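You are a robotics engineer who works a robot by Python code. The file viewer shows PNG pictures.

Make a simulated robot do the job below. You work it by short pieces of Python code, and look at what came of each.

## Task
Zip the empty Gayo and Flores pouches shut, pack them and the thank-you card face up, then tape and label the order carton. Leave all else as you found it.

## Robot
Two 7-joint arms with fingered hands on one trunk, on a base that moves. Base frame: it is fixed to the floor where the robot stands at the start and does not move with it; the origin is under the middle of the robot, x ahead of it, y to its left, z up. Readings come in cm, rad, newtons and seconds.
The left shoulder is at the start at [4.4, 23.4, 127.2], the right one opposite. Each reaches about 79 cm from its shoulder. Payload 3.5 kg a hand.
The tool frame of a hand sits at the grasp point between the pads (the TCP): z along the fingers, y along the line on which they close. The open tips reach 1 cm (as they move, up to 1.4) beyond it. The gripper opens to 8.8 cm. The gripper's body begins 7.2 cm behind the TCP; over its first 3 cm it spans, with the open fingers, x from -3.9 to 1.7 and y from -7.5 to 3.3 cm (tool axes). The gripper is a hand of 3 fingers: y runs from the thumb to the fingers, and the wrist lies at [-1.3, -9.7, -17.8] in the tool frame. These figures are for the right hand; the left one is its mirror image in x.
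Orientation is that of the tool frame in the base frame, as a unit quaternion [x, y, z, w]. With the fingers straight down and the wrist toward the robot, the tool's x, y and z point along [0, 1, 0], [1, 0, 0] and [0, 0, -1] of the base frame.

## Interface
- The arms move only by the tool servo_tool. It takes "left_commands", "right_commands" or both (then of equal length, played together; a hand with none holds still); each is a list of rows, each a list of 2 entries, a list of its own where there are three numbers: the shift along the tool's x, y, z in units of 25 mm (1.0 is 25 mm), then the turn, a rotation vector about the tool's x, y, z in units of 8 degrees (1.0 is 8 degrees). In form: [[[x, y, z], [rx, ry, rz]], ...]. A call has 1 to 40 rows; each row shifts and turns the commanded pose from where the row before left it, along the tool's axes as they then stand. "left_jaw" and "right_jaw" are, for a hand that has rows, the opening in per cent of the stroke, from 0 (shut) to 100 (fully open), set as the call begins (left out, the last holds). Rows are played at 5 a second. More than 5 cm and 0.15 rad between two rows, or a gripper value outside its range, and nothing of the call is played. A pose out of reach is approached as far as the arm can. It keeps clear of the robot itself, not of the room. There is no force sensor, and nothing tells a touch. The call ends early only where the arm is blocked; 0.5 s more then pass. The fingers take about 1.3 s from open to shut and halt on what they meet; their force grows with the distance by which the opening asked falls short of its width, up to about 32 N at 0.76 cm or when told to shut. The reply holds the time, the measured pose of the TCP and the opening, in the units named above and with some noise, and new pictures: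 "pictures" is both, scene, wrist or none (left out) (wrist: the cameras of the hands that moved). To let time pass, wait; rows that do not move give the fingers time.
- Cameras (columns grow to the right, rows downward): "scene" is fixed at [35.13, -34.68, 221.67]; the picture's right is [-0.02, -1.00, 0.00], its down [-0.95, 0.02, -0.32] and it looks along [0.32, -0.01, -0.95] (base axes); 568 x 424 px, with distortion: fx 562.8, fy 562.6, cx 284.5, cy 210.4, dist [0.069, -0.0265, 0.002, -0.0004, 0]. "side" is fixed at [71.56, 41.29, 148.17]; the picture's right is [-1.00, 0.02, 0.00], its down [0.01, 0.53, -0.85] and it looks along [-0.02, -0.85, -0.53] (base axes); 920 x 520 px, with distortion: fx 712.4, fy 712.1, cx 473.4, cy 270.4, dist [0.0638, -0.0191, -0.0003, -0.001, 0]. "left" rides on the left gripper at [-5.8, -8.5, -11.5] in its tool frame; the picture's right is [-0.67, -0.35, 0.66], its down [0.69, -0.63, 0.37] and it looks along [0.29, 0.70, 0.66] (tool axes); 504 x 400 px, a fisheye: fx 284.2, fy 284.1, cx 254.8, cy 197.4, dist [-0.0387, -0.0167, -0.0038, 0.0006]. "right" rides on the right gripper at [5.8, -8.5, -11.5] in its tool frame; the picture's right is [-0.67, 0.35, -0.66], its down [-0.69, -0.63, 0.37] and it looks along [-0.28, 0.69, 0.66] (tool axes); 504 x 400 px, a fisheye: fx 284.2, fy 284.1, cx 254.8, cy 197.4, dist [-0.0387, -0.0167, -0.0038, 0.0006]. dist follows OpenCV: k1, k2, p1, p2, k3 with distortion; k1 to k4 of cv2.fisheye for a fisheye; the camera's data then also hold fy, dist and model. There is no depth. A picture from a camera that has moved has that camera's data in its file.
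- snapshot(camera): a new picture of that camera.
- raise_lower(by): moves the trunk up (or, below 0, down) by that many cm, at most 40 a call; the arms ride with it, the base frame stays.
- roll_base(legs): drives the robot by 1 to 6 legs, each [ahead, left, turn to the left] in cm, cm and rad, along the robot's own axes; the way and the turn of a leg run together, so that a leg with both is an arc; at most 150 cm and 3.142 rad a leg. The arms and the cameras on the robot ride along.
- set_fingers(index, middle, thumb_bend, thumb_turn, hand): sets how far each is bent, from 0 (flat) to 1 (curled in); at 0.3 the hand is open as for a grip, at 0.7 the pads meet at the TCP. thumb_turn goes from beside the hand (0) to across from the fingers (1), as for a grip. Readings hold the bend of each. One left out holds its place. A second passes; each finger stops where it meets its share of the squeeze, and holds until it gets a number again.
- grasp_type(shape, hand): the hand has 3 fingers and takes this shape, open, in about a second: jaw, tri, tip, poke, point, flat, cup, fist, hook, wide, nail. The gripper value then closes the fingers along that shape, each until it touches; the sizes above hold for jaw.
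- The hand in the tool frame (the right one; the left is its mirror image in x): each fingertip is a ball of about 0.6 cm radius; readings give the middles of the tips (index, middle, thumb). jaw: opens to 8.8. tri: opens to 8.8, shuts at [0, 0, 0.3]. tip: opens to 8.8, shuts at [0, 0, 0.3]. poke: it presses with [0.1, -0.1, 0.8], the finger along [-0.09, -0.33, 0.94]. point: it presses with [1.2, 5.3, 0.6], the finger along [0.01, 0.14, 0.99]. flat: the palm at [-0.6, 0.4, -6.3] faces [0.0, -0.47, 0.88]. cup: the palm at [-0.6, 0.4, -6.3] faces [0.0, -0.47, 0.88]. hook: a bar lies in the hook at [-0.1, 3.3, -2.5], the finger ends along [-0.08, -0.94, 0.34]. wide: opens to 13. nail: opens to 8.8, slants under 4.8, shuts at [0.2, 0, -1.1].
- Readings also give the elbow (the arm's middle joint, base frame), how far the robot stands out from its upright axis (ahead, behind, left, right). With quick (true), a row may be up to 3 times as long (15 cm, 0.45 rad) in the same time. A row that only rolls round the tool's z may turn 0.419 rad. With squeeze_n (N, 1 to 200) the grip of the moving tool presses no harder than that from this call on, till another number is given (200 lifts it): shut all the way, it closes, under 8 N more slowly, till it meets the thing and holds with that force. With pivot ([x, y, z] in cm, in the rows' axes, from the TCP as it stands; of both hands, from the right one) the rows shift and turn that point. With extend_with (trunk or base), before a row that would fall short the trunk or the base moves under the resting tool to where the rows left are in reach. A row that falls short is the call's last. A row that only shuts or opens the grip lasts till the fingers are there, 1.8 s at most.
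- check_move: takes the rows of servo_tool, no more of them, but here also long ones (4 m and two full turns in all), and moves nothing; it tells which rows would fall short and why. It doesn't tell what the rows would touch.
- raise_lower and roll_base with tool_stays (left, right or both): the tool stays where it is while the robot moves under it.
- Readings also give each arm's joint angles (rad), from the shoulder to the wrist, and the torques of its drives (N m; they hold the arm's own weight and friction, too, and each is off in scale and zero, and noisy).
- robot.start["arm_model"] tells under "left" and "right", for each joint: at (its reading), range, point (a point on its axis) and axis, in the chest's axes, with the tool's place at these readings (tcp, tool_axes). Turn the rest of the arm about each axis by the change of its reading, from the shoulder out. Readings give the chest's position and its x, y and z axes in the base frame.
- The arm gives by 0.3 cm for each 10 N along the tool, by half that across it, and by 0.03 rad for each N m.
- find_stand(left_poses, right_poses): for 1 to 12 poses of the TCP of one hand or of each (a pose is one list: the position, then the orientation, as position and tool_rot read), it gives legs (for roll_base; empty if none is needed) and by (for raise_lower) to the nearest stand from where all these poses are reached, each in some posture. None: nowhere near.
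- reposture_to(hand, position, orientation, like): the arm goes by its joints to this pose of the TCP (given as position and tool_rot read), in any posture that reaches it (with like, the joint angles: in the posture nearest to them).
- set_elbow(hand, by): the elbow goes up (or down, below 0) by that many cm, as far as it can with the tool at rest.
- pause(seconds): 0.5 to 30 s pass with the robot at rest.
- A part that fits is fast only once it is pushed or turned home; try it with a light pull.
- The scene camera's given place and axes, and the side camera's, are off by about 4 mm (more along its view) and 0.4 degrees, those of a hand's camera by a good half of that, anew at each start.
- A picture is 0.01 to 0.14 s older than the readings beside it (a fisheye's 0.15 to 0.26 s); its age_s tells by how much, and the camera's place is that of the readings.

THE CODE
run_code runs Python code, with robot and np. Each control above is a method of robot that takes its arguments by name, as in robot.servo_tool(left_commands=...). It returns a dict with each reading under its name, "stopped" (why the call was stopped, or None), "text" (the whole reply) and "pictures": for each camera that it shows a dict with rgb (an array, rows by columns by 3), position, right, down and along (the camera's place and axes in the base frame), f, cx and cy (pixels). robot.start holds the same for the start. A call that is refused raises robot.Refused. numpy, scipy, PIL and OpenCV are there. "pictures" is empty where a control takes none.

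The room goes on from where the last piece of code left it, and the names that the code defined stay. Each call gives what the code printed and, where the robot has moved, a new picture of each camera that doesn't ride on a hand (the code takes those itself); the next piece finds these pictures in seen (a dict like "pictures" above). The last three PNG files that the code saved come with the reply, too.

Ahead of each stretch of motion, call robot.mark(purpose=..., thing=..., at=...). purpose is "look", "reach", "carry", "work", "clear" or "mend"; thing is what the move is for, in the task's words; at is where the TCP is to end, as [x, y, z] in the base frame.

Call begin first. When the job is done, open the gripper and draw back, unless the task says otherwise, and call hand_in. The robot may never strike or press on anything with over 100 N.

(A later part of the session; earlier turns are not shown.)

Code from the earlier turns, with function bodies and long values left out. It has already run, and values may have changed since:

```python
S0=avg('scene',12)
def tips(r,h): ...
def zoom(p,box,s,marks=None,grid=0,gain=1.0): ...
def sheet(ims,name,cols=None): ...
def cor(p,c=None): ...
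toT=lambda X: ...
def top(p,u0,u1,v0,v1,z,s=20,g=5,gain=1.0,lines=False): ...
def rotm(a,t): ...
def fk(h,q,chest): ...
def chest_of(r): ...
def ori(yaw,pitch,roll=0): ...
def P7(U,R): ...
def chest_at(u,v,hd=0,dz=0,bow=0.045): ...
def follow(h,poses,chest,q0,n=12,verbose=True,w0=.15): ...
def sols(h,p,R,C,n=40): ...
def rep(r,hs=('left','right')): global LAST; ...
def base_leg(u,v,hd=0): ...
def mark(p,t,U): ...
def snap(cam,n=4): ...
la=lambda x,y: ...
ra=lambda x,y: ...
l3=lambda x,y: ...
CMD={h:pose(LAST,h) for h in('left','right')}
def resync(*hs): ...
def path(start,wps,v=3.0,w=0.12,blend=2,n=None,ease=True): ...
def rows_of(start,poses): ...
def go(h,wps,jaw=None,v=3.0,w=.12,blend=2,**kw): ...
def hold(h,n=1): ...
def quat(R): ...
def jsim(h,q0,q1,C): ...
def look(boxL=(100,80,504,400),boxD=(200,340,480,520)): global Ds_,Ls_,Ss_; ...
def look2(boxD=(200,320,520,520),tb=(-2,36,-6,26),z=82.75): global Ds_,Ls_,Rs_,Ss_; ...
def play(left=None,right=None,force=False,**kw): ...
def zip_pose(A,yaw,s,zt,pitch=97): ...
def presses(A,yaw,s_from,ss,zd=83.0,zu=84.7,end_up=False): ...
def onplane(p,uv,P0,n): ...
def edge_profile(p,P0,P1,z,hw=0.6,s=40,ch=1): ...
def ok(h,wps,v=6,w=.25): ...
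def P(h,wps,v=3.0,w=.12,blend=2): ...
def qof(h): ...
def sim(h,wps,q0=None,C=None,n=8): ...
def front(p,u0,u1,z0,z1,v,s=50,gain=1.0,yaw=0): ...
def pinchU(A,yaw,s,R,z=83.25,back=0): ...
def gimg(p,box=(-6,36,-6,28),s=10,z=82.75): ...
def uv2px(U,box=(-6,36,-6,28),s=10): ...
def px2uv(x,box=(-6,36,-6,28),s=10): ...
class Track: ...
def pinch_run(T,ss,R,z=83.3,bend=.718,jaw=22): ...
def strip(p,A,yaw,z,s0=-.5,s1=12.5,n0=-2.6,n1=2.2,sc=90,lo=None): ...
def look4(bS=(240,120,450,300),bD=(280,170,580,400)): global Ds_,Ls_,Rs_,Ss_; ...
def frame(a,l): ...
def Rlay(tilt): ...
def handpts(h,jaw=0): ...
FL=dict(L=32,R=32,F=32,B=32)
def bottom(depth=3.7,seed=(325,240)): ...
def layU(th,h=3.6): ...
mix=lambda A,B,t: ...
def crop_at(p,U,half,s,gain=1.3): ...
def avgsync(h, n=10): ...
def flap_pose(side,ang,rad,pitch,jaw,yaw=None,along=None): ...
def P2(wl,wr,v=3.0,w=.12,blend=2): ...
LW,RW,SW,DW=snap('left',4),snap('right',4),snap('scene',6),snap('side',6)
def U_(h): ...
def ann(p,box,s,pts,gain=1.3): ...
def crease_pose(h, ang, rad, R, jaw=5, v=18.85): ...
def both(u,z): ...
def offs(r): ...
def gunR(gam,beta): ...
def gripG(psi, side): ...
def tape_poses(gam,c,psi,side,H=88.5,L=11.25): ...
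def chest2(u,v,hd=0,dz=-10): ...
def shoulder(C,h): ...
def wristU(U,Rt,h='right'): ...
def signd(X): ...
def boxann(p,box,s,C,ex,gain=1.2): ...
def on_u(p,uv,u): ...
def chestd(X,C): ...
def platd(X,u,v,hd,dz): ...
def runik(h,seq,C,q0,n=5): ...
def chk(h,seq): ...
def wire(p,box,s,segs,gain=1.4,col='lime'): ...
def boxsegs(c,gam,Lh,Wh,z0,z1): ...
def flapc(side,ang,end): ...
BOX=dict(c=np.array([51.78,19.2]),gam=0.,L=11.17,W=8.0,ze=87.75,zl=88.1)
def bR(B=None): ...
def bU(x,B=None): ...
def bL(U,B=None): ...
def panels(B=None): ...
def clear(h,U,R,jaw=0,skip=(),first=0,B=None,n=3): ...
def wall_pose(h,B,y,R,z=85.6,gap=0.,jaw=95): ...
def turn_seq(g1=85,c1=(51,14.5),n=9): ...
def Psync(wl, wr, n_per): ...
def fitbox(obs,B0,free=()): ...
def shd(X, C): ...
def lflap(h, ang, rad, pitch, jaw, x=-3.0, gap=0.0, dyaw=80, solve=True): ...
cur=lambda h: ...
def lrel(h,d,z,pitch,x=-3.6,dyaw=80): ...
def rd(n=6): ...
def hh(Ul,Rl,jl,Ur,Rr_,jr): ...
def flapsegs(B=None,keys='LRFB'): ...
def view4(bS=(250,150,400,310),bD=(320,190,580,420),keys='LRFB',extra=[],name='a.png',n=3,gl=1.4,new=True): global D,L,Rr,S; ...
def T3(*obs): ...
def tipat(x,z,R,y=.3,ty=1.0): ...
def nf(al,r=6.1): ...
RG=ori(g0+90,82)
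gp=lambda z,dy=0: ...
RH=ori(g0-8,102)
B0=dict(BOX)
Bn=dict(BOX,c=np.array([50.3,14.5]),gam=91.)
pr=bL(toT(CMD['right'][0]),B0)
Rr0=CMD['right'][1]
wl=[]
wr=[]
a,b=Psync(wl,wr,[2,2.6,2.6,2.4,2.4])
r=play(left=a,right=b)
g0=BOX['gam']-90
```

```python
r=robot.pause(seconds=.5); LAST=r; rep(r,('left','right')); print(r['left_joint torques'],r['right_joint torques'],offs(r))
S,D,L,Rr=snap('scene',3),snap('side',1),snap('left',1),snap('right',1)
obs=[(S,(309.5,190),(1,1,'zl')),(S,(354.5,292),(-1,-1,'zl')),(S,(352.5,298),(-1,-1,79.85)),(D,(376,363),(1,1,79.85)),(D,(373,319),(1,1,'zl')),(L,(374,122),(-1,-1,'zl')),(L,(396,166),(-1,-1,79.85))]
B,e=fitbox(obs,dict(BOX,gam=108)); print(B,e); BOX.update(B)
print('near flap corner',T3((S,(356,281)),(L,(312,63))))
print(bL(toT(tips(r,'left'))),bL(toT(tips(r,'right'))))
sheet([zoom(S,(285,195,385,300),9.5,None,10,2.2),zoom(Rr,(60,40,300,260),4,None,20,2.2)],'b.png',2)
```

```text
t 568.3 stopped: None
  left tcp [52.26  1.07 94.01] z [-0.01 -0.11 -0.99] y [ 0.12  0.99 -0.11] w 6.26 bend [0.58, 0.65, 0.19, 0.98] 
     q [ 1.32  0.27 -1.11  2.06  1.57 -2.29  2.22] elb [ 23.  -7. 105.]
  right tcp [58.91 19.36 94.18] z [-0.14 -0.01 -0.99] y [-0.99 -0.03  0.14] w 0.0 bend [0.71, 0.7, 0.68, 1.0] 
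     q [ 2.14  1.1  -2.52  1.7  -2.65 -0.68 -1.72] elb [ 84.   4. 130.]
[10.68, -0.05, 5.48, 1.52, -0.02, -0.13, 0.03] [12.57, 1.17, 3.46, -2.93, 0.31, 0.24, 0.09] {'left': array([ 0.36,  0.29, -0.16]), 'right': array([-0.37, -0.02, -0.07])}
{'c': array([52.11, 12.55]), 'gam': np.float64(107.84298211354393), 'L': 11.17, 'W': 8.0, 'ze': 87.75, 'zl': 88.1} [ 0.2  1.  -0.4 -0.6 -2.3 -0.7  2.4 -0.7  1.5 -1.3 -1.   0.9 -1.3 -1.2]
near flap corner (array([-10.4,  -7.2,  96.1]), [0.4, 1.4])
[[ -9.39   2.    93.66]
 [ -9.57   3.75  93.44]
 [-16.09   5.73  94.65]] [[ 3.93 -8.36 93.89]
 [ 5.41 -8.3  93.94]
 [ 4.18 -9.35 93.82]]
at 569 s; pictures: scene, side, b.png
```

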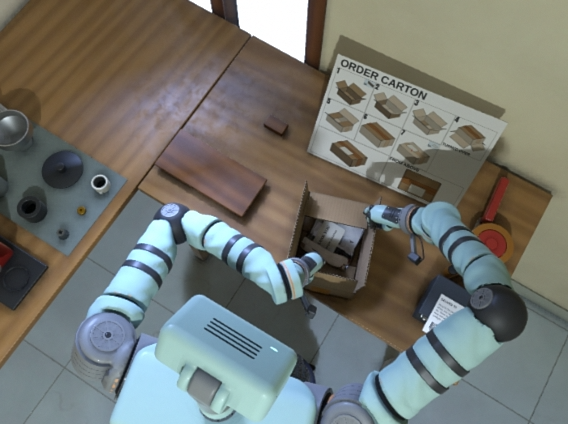

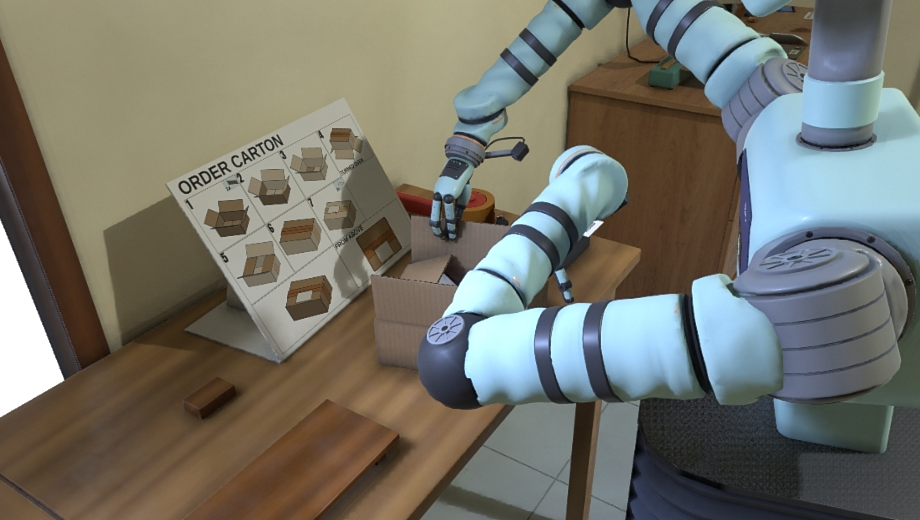

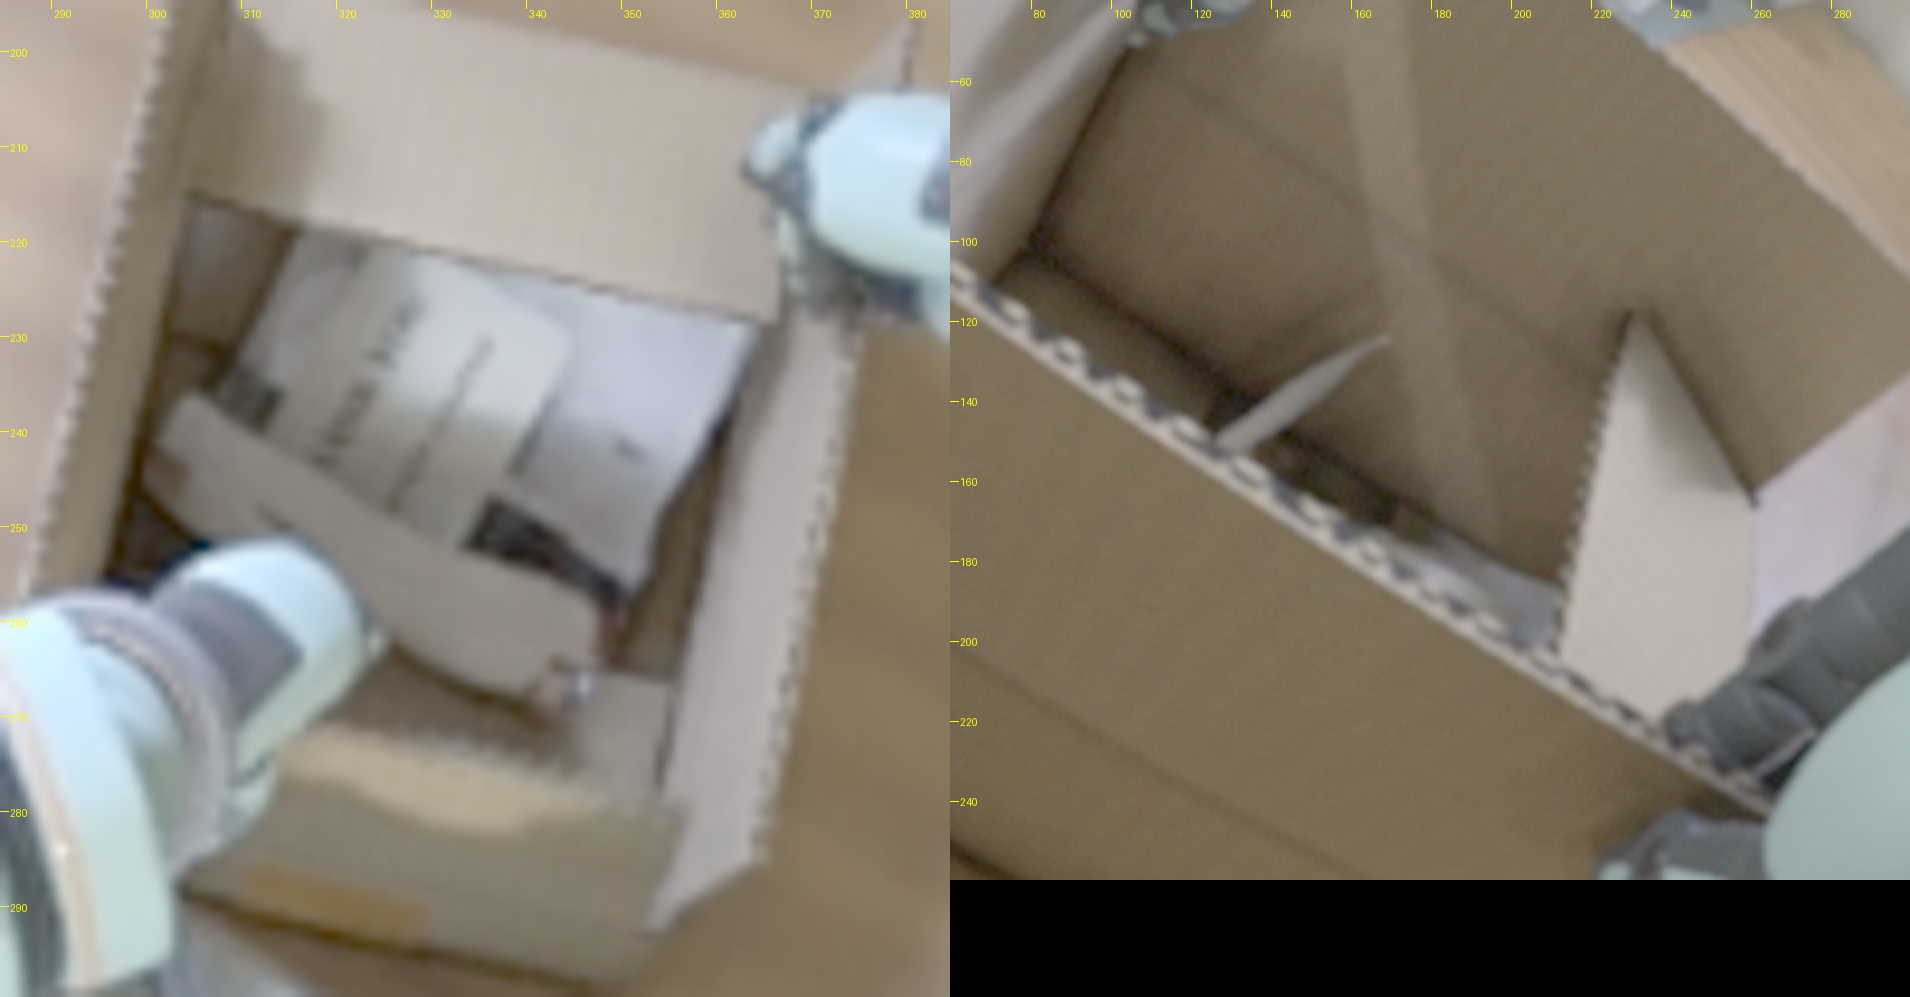

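```python
Bu=[snap('scene',1) for i in range(6)]
sheet([zoom(p,(292,205,372,285),7.5,None,0,2.3) for p in Bu],'c.png',3)
sheet([top(cor(S0) if 'cam' in S0 else S0,0,32,3,23,82.6,28,gain=1.3),top(cor(SW),39,65,10,29,80.8,34,gain=1.6)],'d.png',2)
```

```text
at 572 s; pictures: c.png, d.png
```

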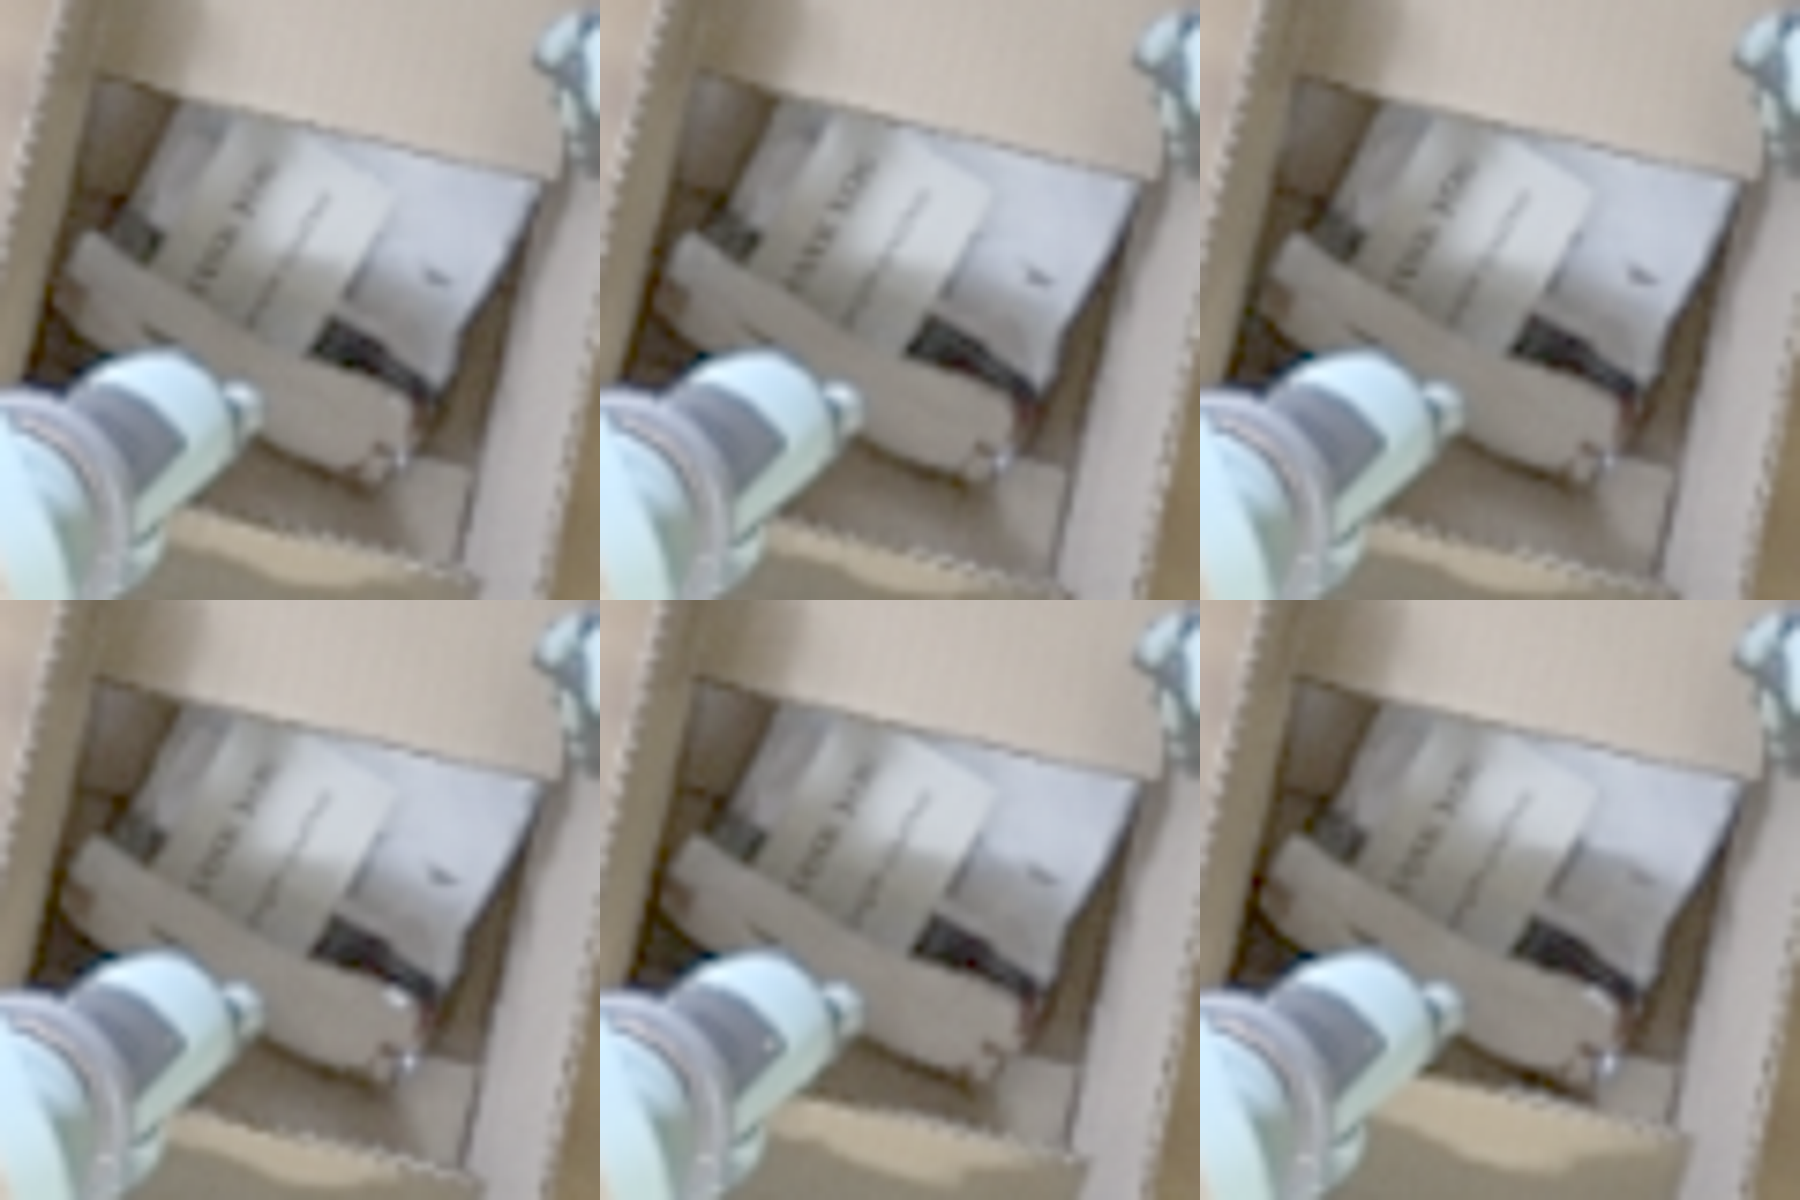

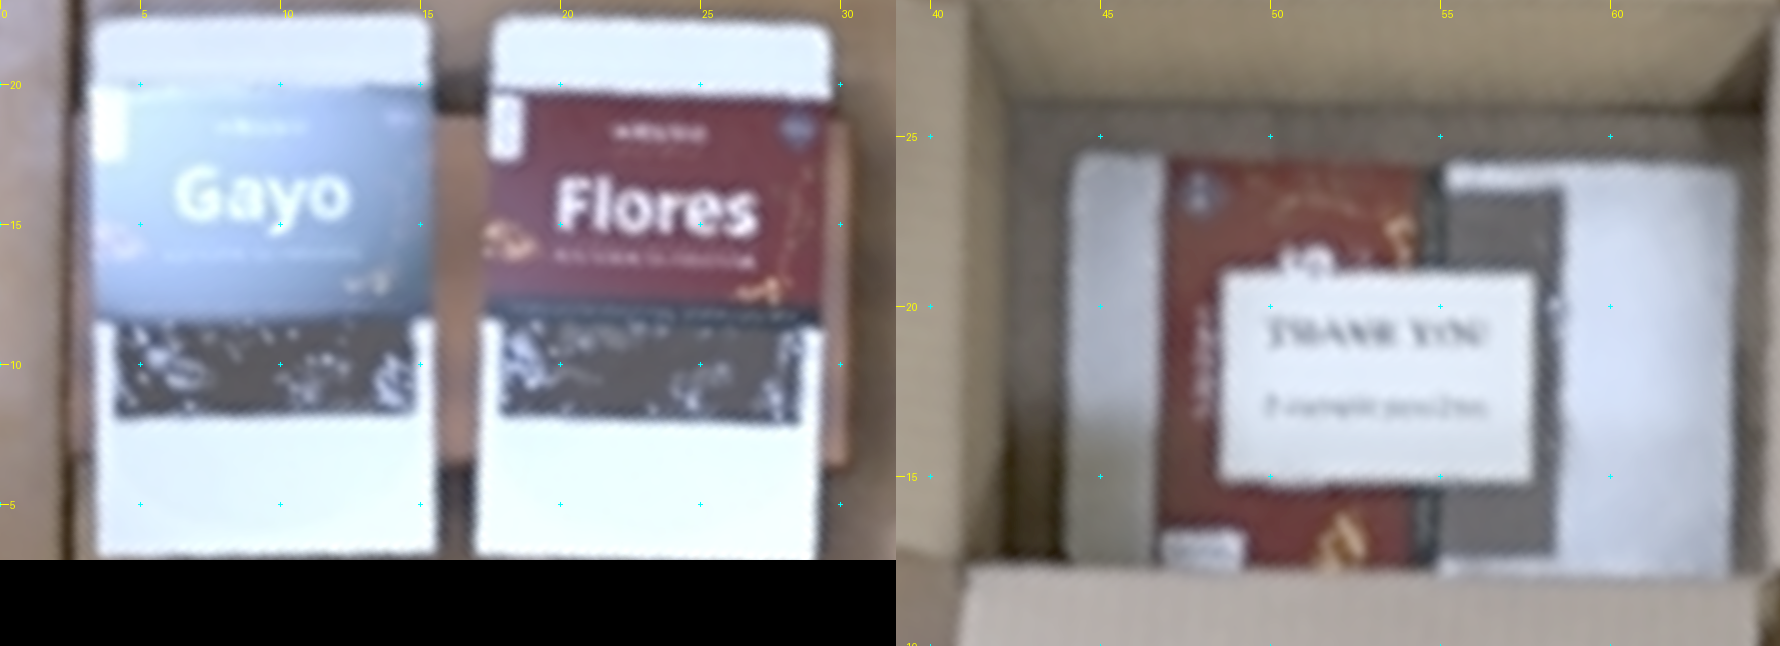

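```python
r=robot.pause(seconds=.5); LAST=r; rep(r,('left','right')); print(r['left_joint torques'],r['right_joint torques'],offs(r))
print(bL(toT(tips(r,'left'))))
view4((260,160,405,320),(330,180,620,440),n=1)
```

```text
t 574.8 stopped: None
  left tcp [52.25  1.07 94.  ] z [-0.01 -0.11 -0.99] y [ 0.12  0.99 -0.11] w 7.18 bend [0.53, 0.59, 0.19, 0.98] 
     q [ 1.32  0.27 -1.11  2.06  1.57 -2.29  2.22] elb [ 23.  -7. 105.]
  right tcp [58.93 19.39 94.17] z [-0.14 -0.01 -0.99] y [-0.99 -0.03  0.14] w 0.0 bend [0.71, 0.7, 0.68, 1.0] 
     q [ 2.14  1.1  -2.52  1.7  -2.65 -0.68 -1.72] elb [ 84.   4. 130.]
[10.78, 0.41, 5.44, 1.19, -0.2, -0.03, 0.06] [12.9, 1.34, 3.86, -2.36, 0.38, 0.12, 0.11] {'left': array([ 0.35,  0.29, -0.17]), 'right': array([-0.35,  0.01, -0.08])}
[[ -8.53   1.39  94.21]
 [ -9.15   3.76  93.36]
 [-16.09   5.74  94.64]]
at 577 s; pictures: scene, side, a.png
```

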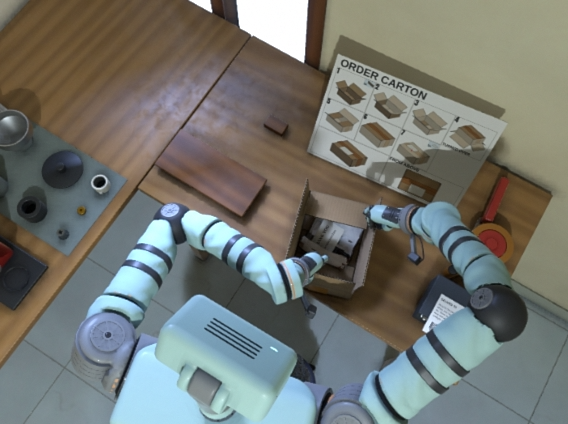

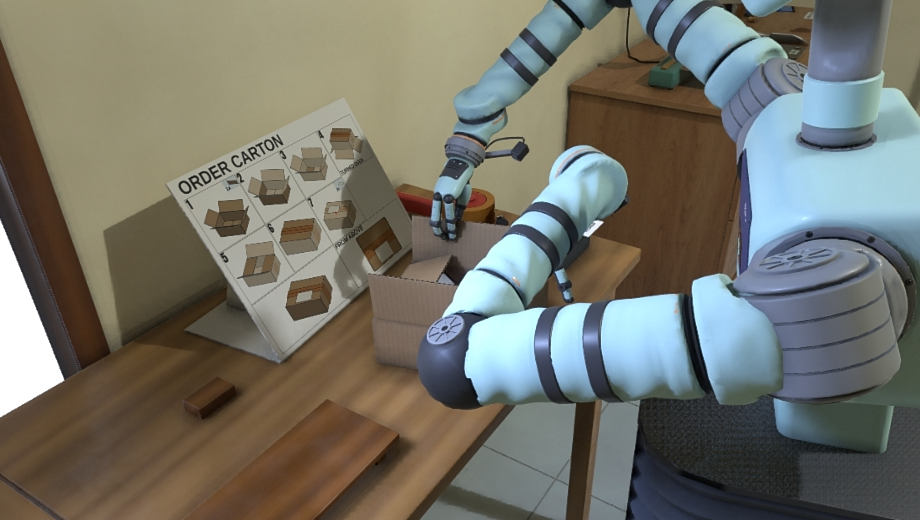

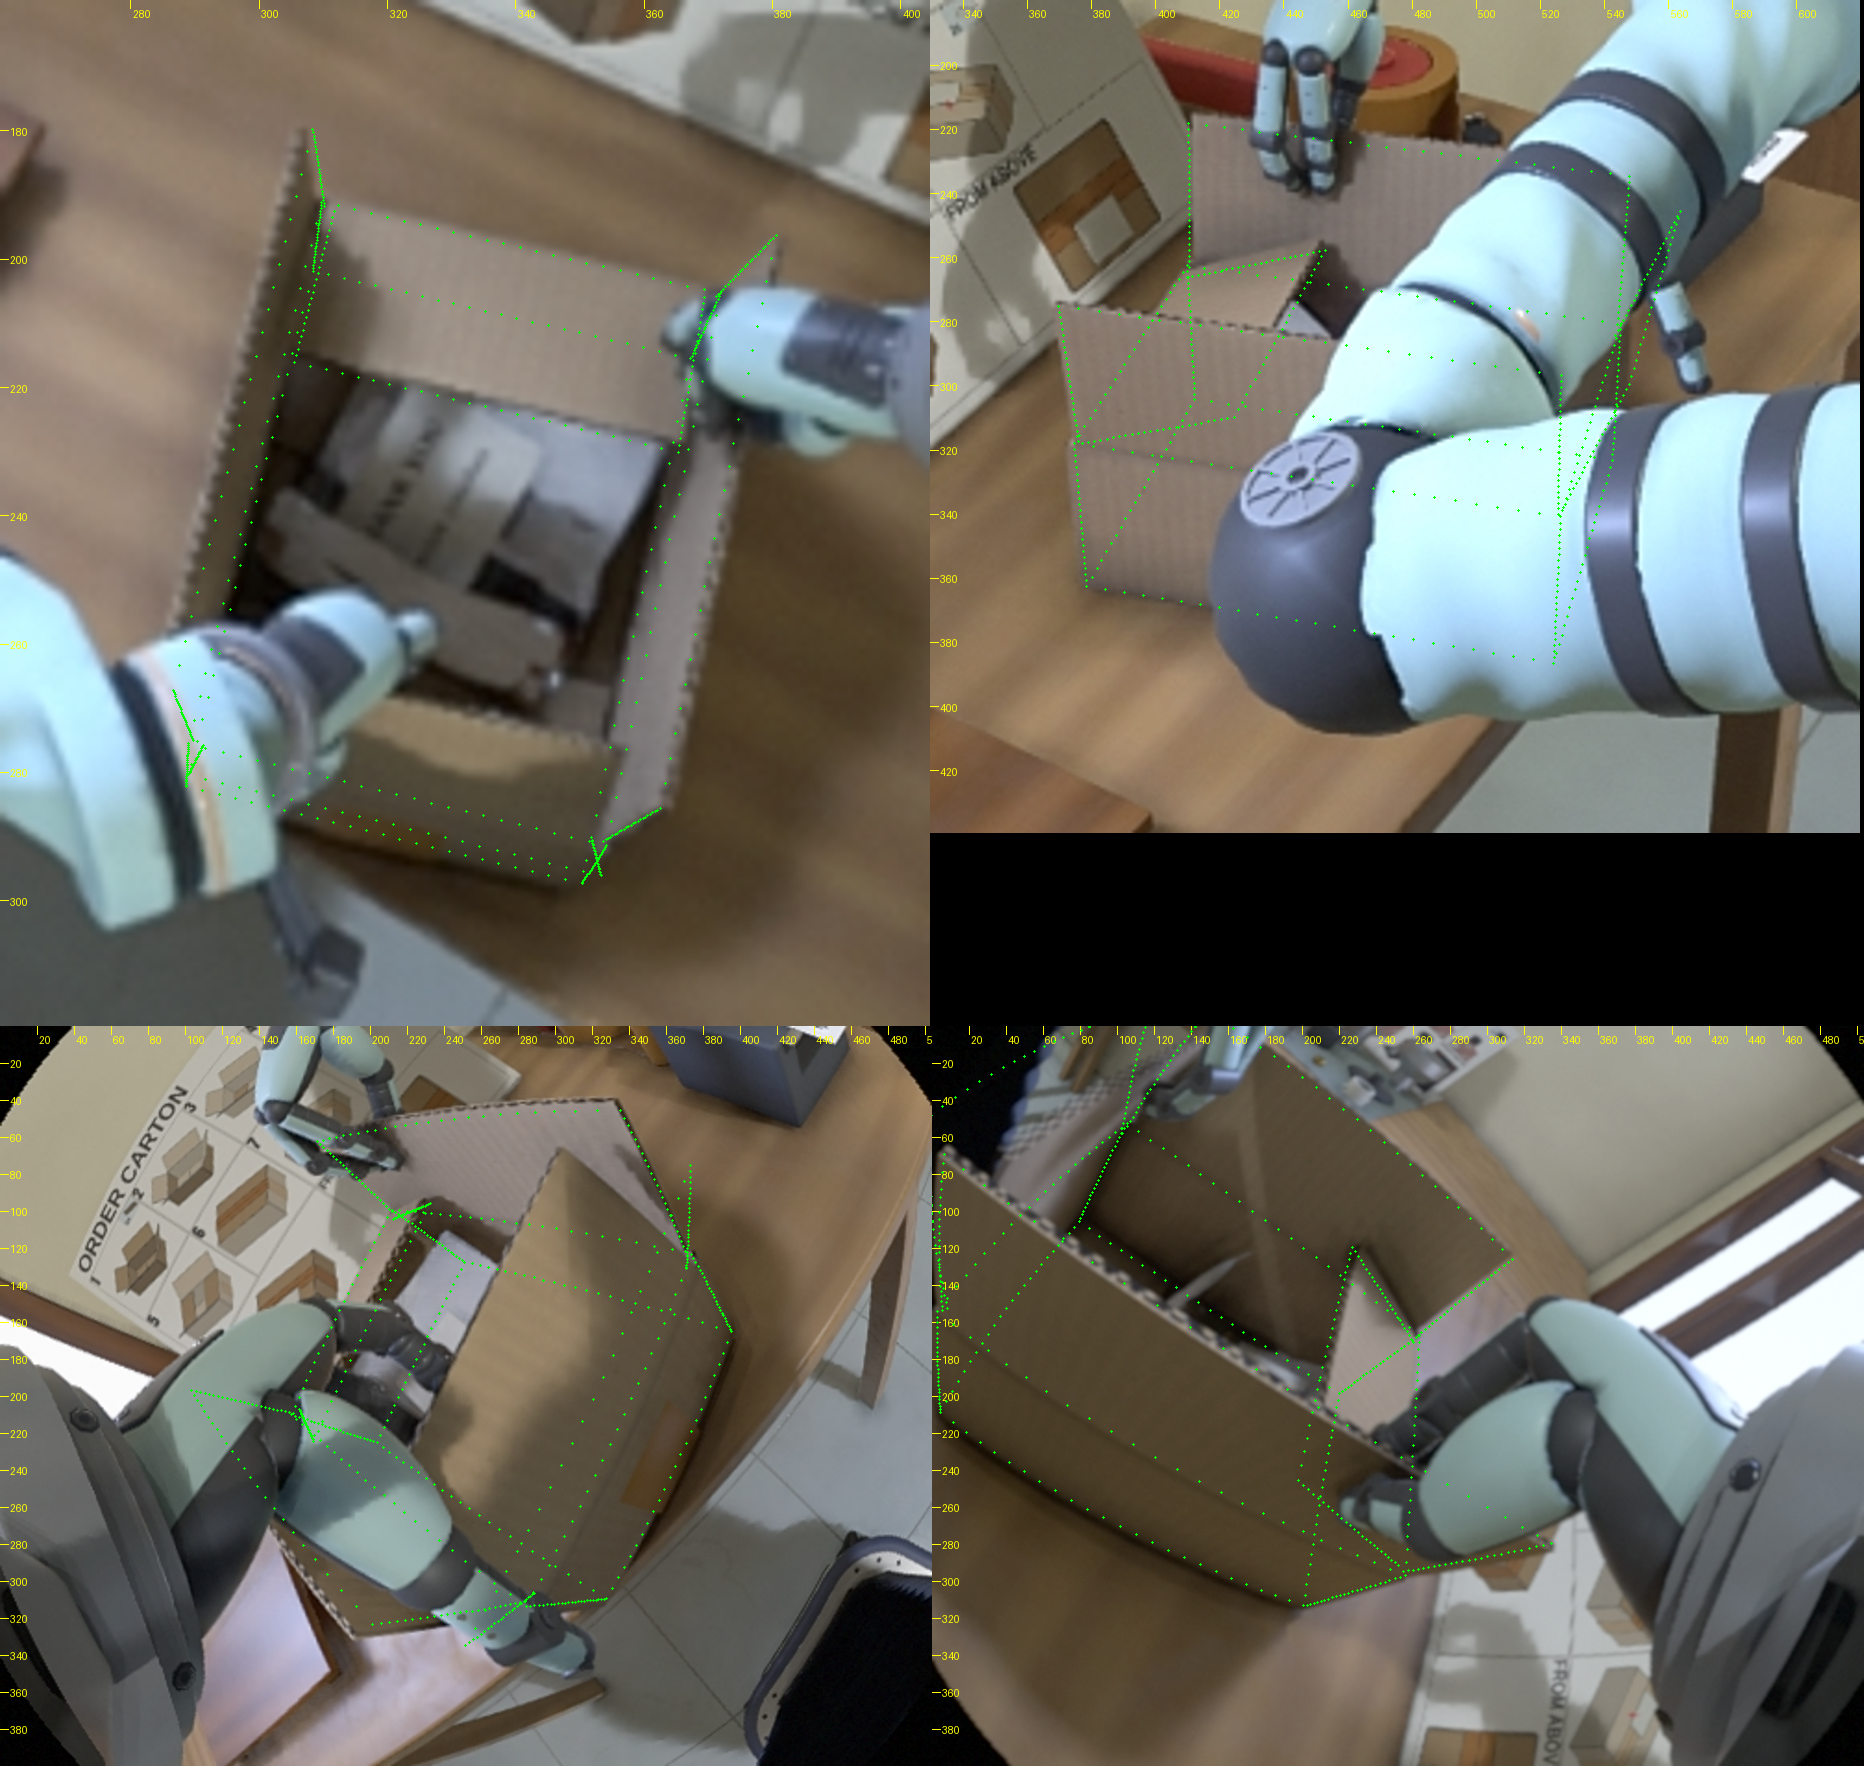

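```python
Bq=dict(BOX); BOX.update(Bn)
RV=ori(-4,114)
wl=[(tipat(-8.5,93.6,CMD['left'][1],y=-1.5),CMD['left'][1],1.2),(tipat(-4.5,93.6,ori(-5,104),y=-.5),ori(-5,104),1.4),(tipat(-1.0,94.5,RV,y=1),RV,1.6)]
print(ok('left',wl),hh(*wl[-1][:2],30,toT(CMD['right'][0]),CMD['right'][1],0))
mark('mend','Flores pouch',wl[-1][0])
r=go('left',wl,blend=1.5)
view4((260,160,405,320),(330,180,620,440),n=2)
```

```text
(True, [1, 2, 3], 'every row is in reach') (4.8, 4, 4)
t 581.7 stopped: None
  left tcp [49.54 12.6  95.15] z [-0.03 -0.41 -0.91] y [ 0.06  0.91 -0.41] w 7.33 bend [0.52, 0.68, 0.19, 0.98] 
     q [ 1.42  0.17 -0.89  1.36  1.73 -2.18  1.68] elb [ 26.  -6. 108.]
   off left [ 0.28  0.02 -0.33] [-0.16 -0.1   0.09]
at 583 s; pictures: scene, side, a.png
```

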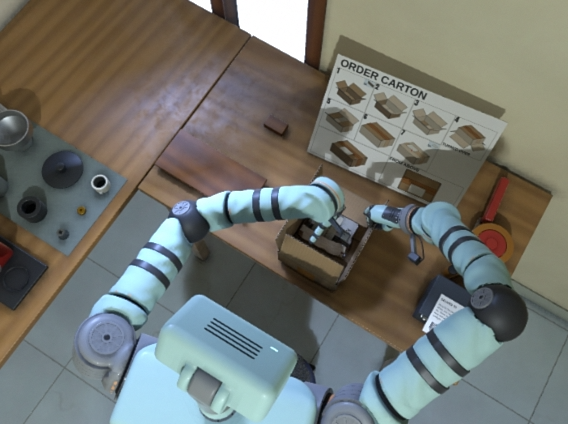

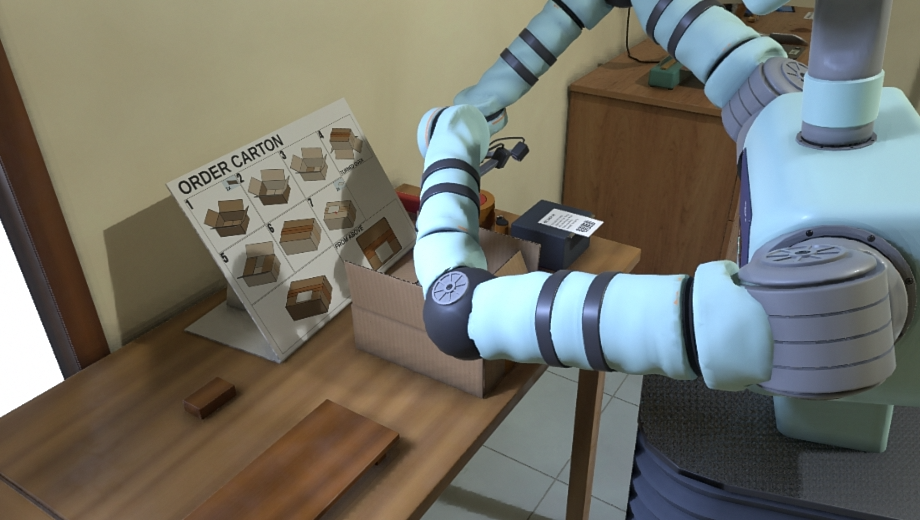

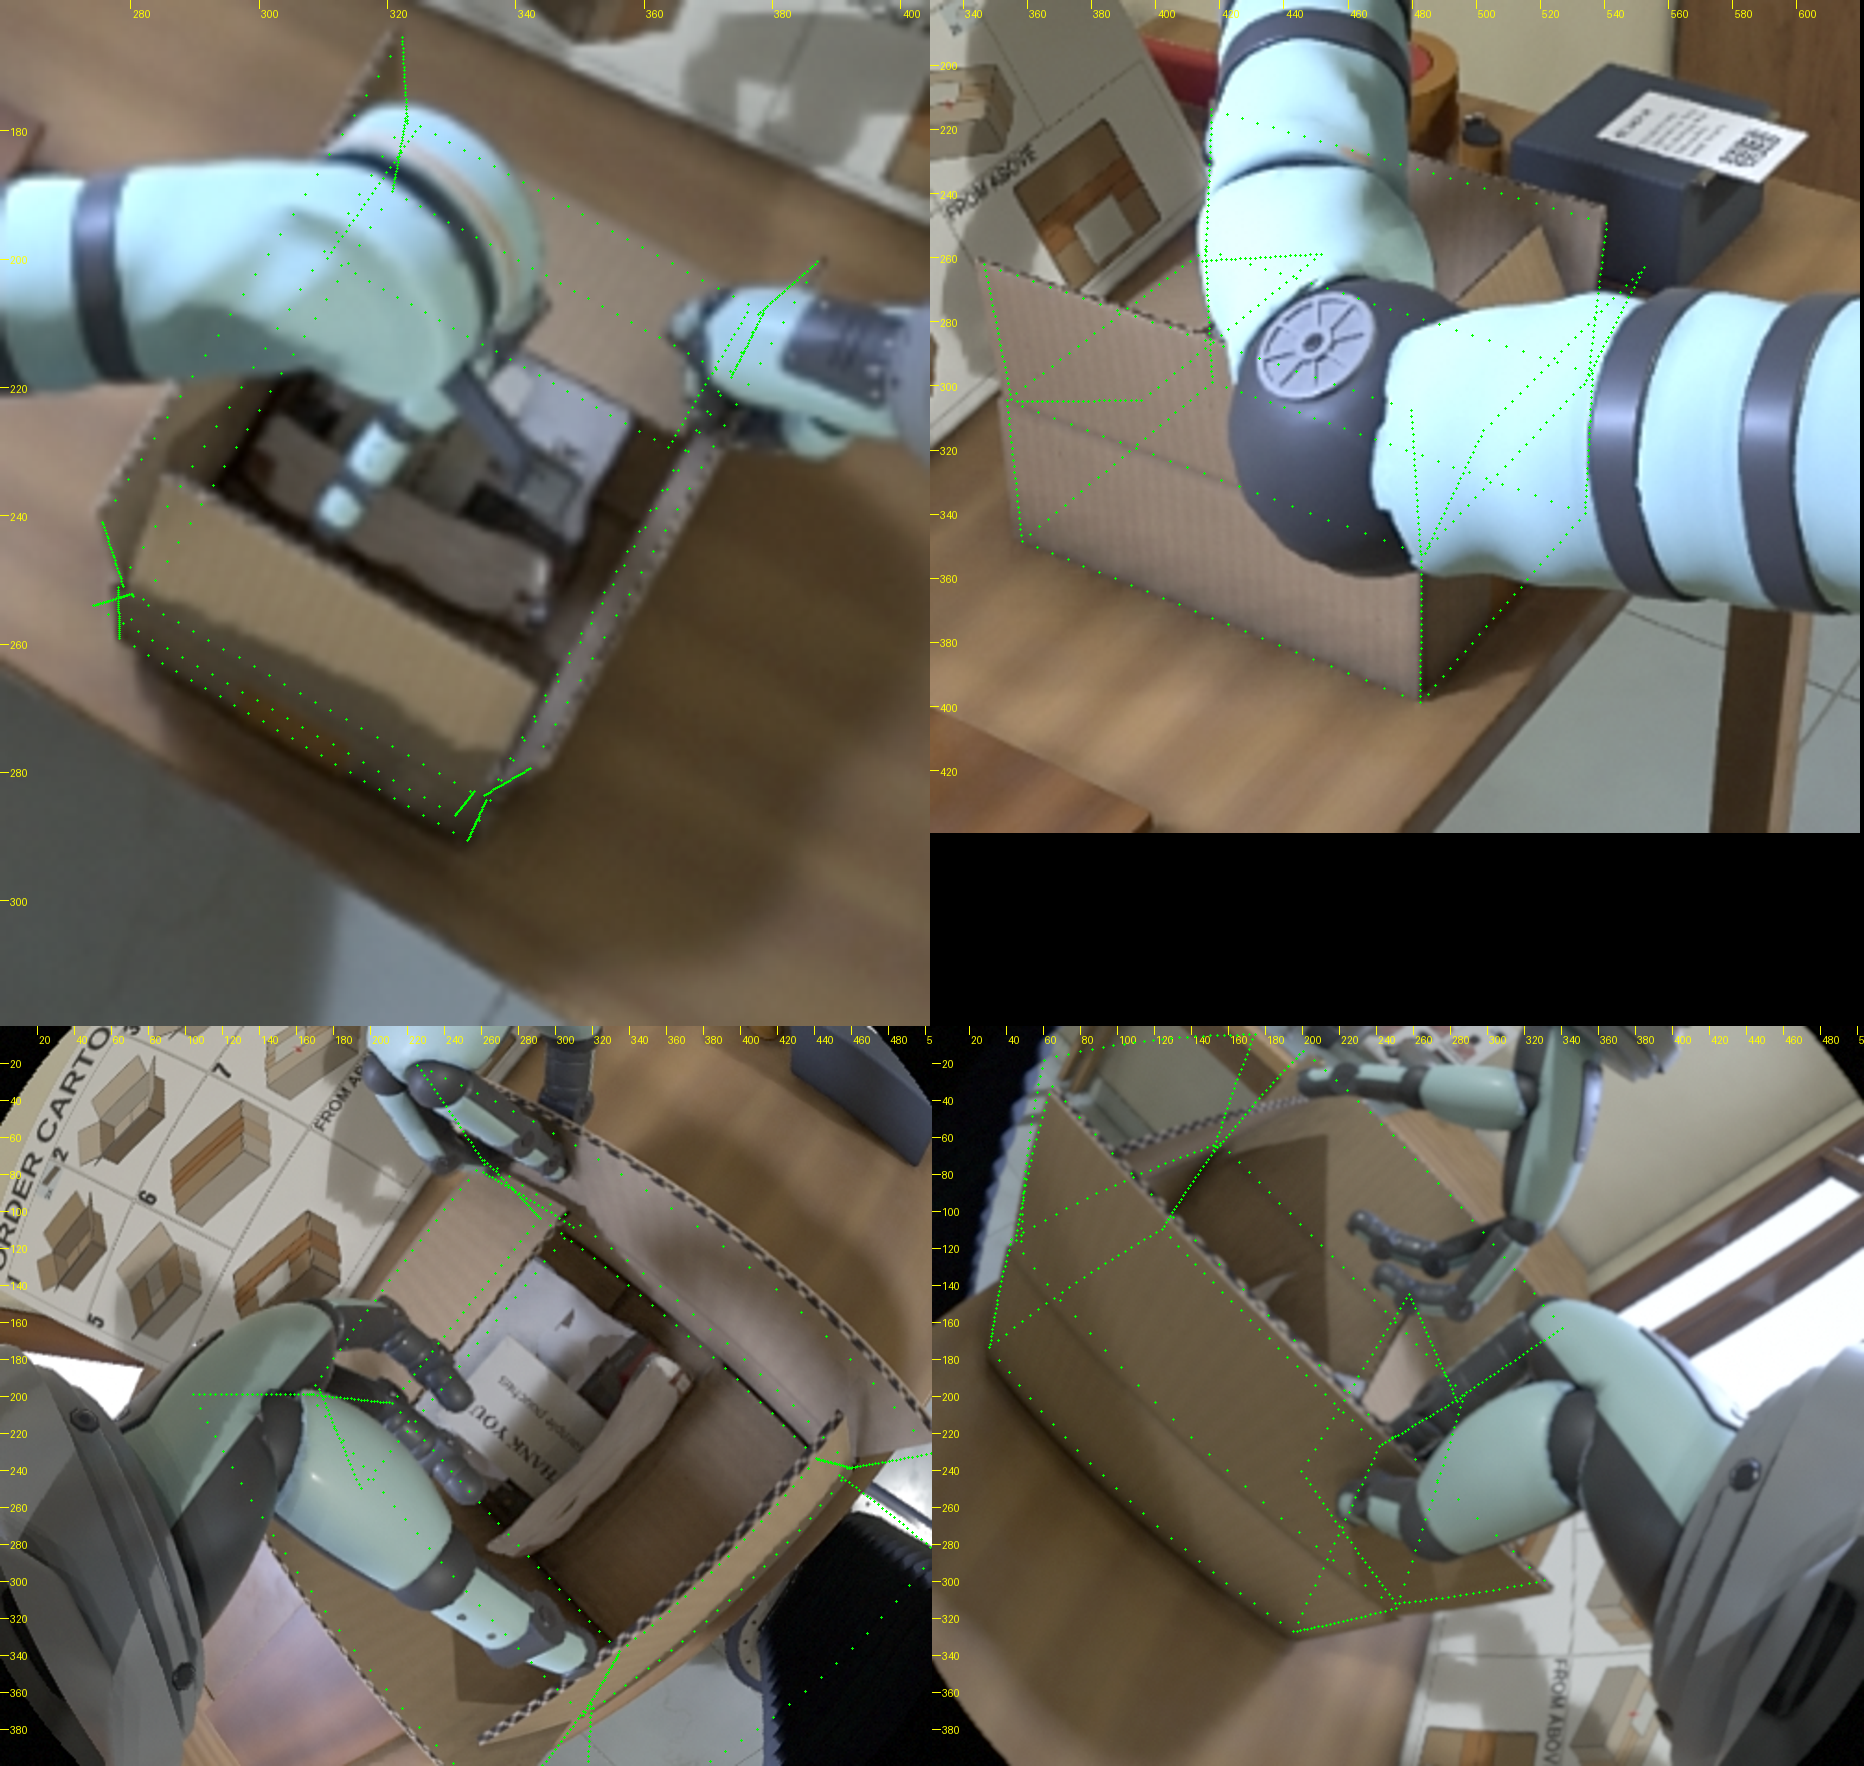

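```python
L,S=snap('left',2),snap('scene',3)
sheet([zoom(L,(230,110,430,320),4.7,None,10,2.0),zoom(S,(285,200,370,275),11,None,10,2.3)],'b.png',2)
print('near flap corner',T3((S,(343.5,266.5)),(L,(452,208))),T3((S,(285,234)),(L,(260,387))))
```

```text
near flap corner (array([-8. , -7.8, 95. ]), [0.2, 0.8]) (array([-8.3,  7.7, 95. ]), [0.1, 0.4])
at 586 s; pictures: b.png
```

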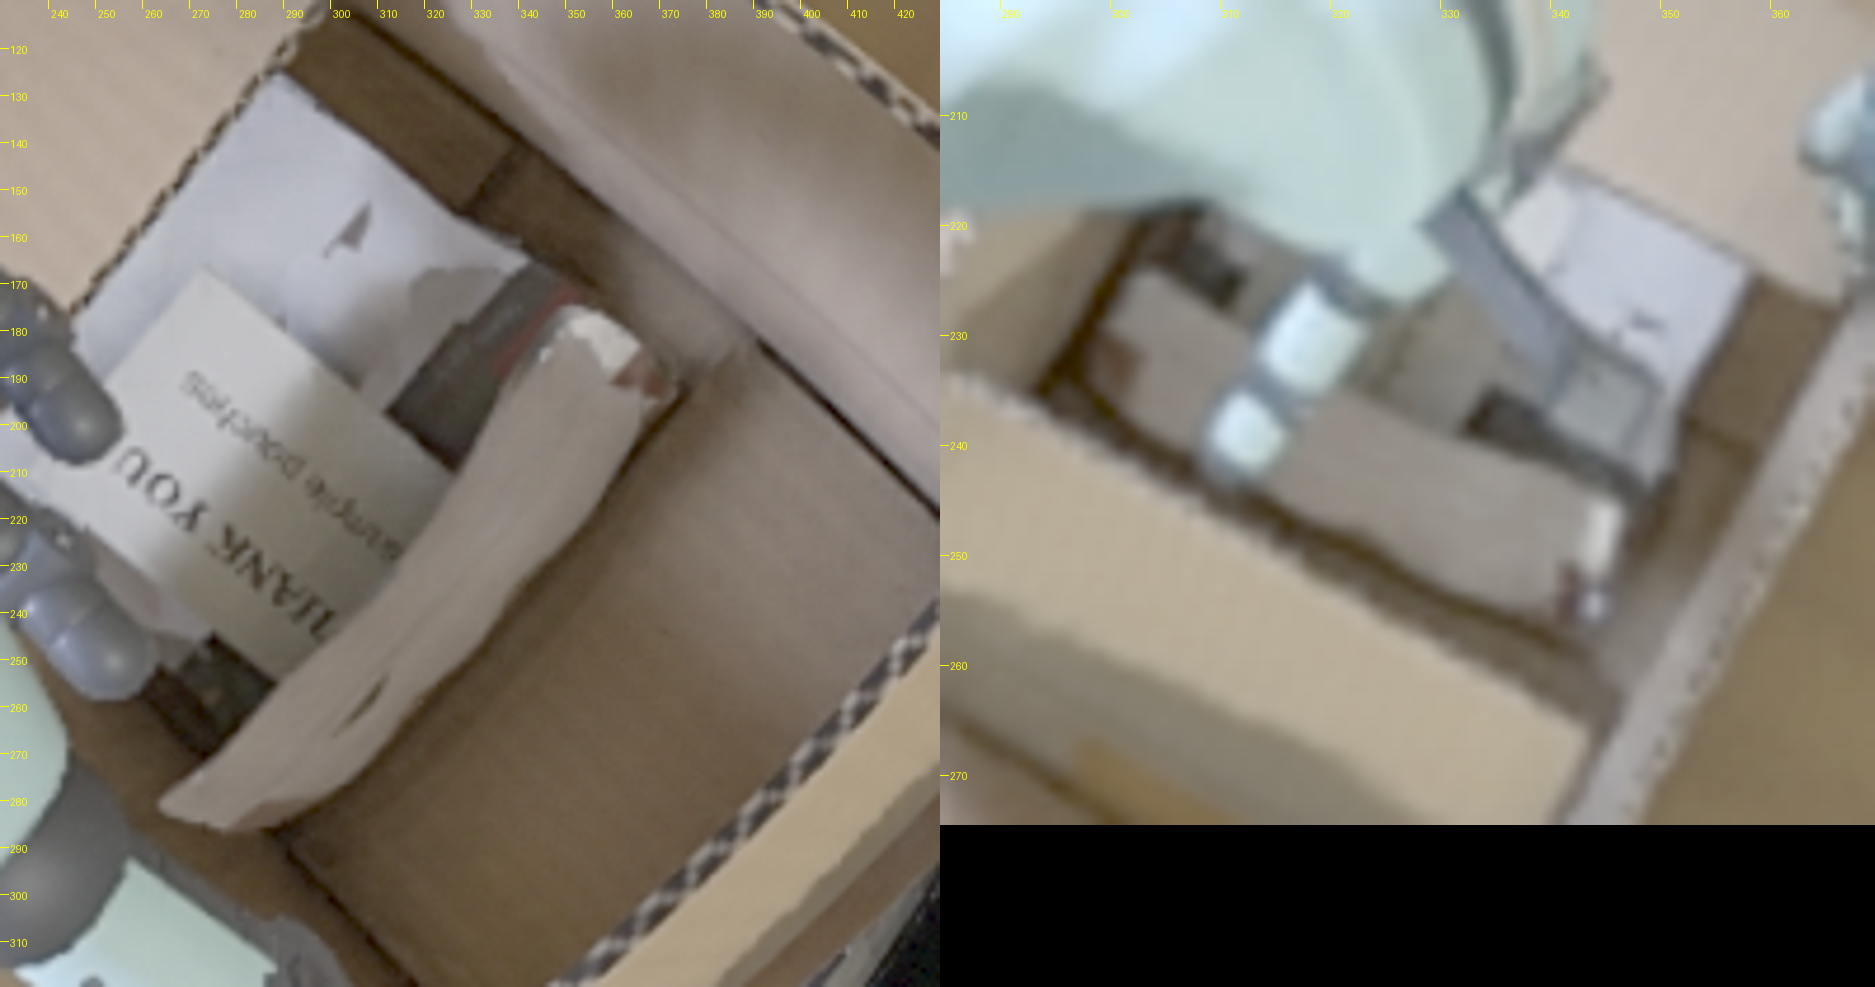

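```python
print('top-left',T3((S,(302.5,224)),(L,(265,281))),'top-right',T3((S,(346,245.5)),(L,(354,175))),'fold right',T3((S,(344.5,256)),(L,(376,193))))
print('card far right',T3((S,(341,221)),(L,(272.5,166))),'band corner',T3((S,(332.5,238.5)),(L,(327,210))))
FL.update(L=112,R=159,F=82,B=84)
for pit in(112,118,122):
  for x,z in((-1,85),(-4,84.5),(-6,83),(-7,82)):
    R=ori(-2,pit); U=tipat(x,z,R,y=.8,ty=.8)+np.array([.2,.1,-.3]); print(pit,x,z,clear('left',U,R,5,n=3),hh(U,R,5,toT(CMD['right'][0]),CMD['right'][1],0)[0])
```

```text
top-left (array([-1.6,  6.5, 85.9]), [0.5, 1.3]) top-right (array([-2. , -5.7, 90.2]), [0.1, 0.3]) fold right (array([-3.5, -6.2, 86.1]), [1.1, 3.4])
card far right (array([ 3. , -2. , 90.1]), [1.4, 4.6]) band corner (array([-1.6, -2.1, 87.6]), [1.1, 3.4])
112 -1 85 {'fR': (-0.68, 5), 'fB': (3.25, 13), 'fL': (3.55, 13)} 5.2
112 -4 84.5 {'fL': (0.57, 13), 'fR': (1.5, 8), 'fB': (3.17, 13)} 7.0
112 -6 83 {'fL': (-1.79, 13), 'wL': (2.04, 10), 'fF': (2.28, 17)} 8.8
112 -7 82 {'fL': (-2.62, 13), 'wL': (0.94, 10), 'table': (1.34, 0)} 9.8
118 -1 85 {'fR': (-0.98, 5), 'fB': (3.31, 13), 'fF': (4.08, 17)} 4.5
118 -4 84.5 {'fR': (0.94, 8), 'fL': (1.75, 13), 'fB': (3.23, 13)} 6.2
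118 -6 83 {'fL': (-0.52, 13), 'wL': (2.31, 9), 'table': (2.34, 0)} 7.8
118 -7 82 {'fL': (-1.41, 13), 'wL': (1.31, 9), 'table': (1.34, 0)} 8.7
122 -1 85 {'fR': (-1.22, 5), 'fB': (3.33, 13), 'fF': (4.2, 17)} 4.1
122 -4 84.5 {'fR': (0.73, 8), 'fL': (2.53, 13), 'fB': (3.26, 13)} 5.6
122 -6 83 {'fL': (0.32, 13), 'table': (2.34, 0), 'wL': (2.5, 9)} 7.1
122 -7 82 {'fL': (-0.57, 13), 'table': (1.34, 0), 'wL': (1.5, 9)} 7.7
at 586 s; pictures: none, as the robot has not moved
```

```python
RS=ori(-2,120)
tp=lambda x,z,R=RS:tipat(x,z,R,y=1.0,ty=.85)
w1=[(tp(1.2,91.5,ori(-2,114)),ori(-2,114),1.2),(tp(1.2,86,ori(-2,112)),ori(-2,112),1.3),(tp(0,84,ori(-2,115)),ori(-2,115),1.0),(tp(-3,82.7),RS,.9),(tp(-6.3,82.3),RS,.8)]
print(ok('left',w1),[hh(x[0],x[1],8,toT(CMD['right'][0]),CMD['right'][1],0)[0] for x in w1],[clear('left',x[0],x[1],8,n=2) for x in w1])
r=go('left',w1[:2],jaw=8,blend=1)
L,S=snap('left',1),snap('scene',1); print(bL(toT(tips(r,'left'))))
sheet([zoom(L,(150,80,450,380),3.1,None,20,2.0),zoom(S,(275,180,385,290),8.4,None,10,2.0)],'c.png',2)
```

```text
(True, [1, 2, 3, 4, 5], 'every row is in reach') [4.5, 4.6, 4.8, 5.9, 8.1] [{'fR': (1.32, 6), 'fB': (5.15, 6)}, {'fR': (0.58, 7), 'fB': (3.26, 13)}, {'fR': (-1.15, 5), 'fB': (2.78, 13)}, {'fR': (0.43, 12), 'table': (2.3, 0)}, {'fL': (-0.54, 13), 'wL': (1.86, 9)}]
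t 588.4 stopped: None
  left tcp [49.53 14.94 86.65] z [-0.01 -0.38 -0.93] y [ 0.03  0.93 -0.38] w 0.76 bend [0.67, 0.65, 0.66, 1.0] 
     q [ 1.29  0.09 -0.94  1.2   1.41 -1.9   1.47] elb [ 27.  -7. 104.]
   off left [ 0.28  0.04 -0.25] [-0.24 -0.27  0.16]
[[ 1.21  0.32 86.03]
 [ 1.32  1.56 85.87]
 [-0.54  0.82 86.78]]
at 589 s; pictures: scene, side, c.png
```

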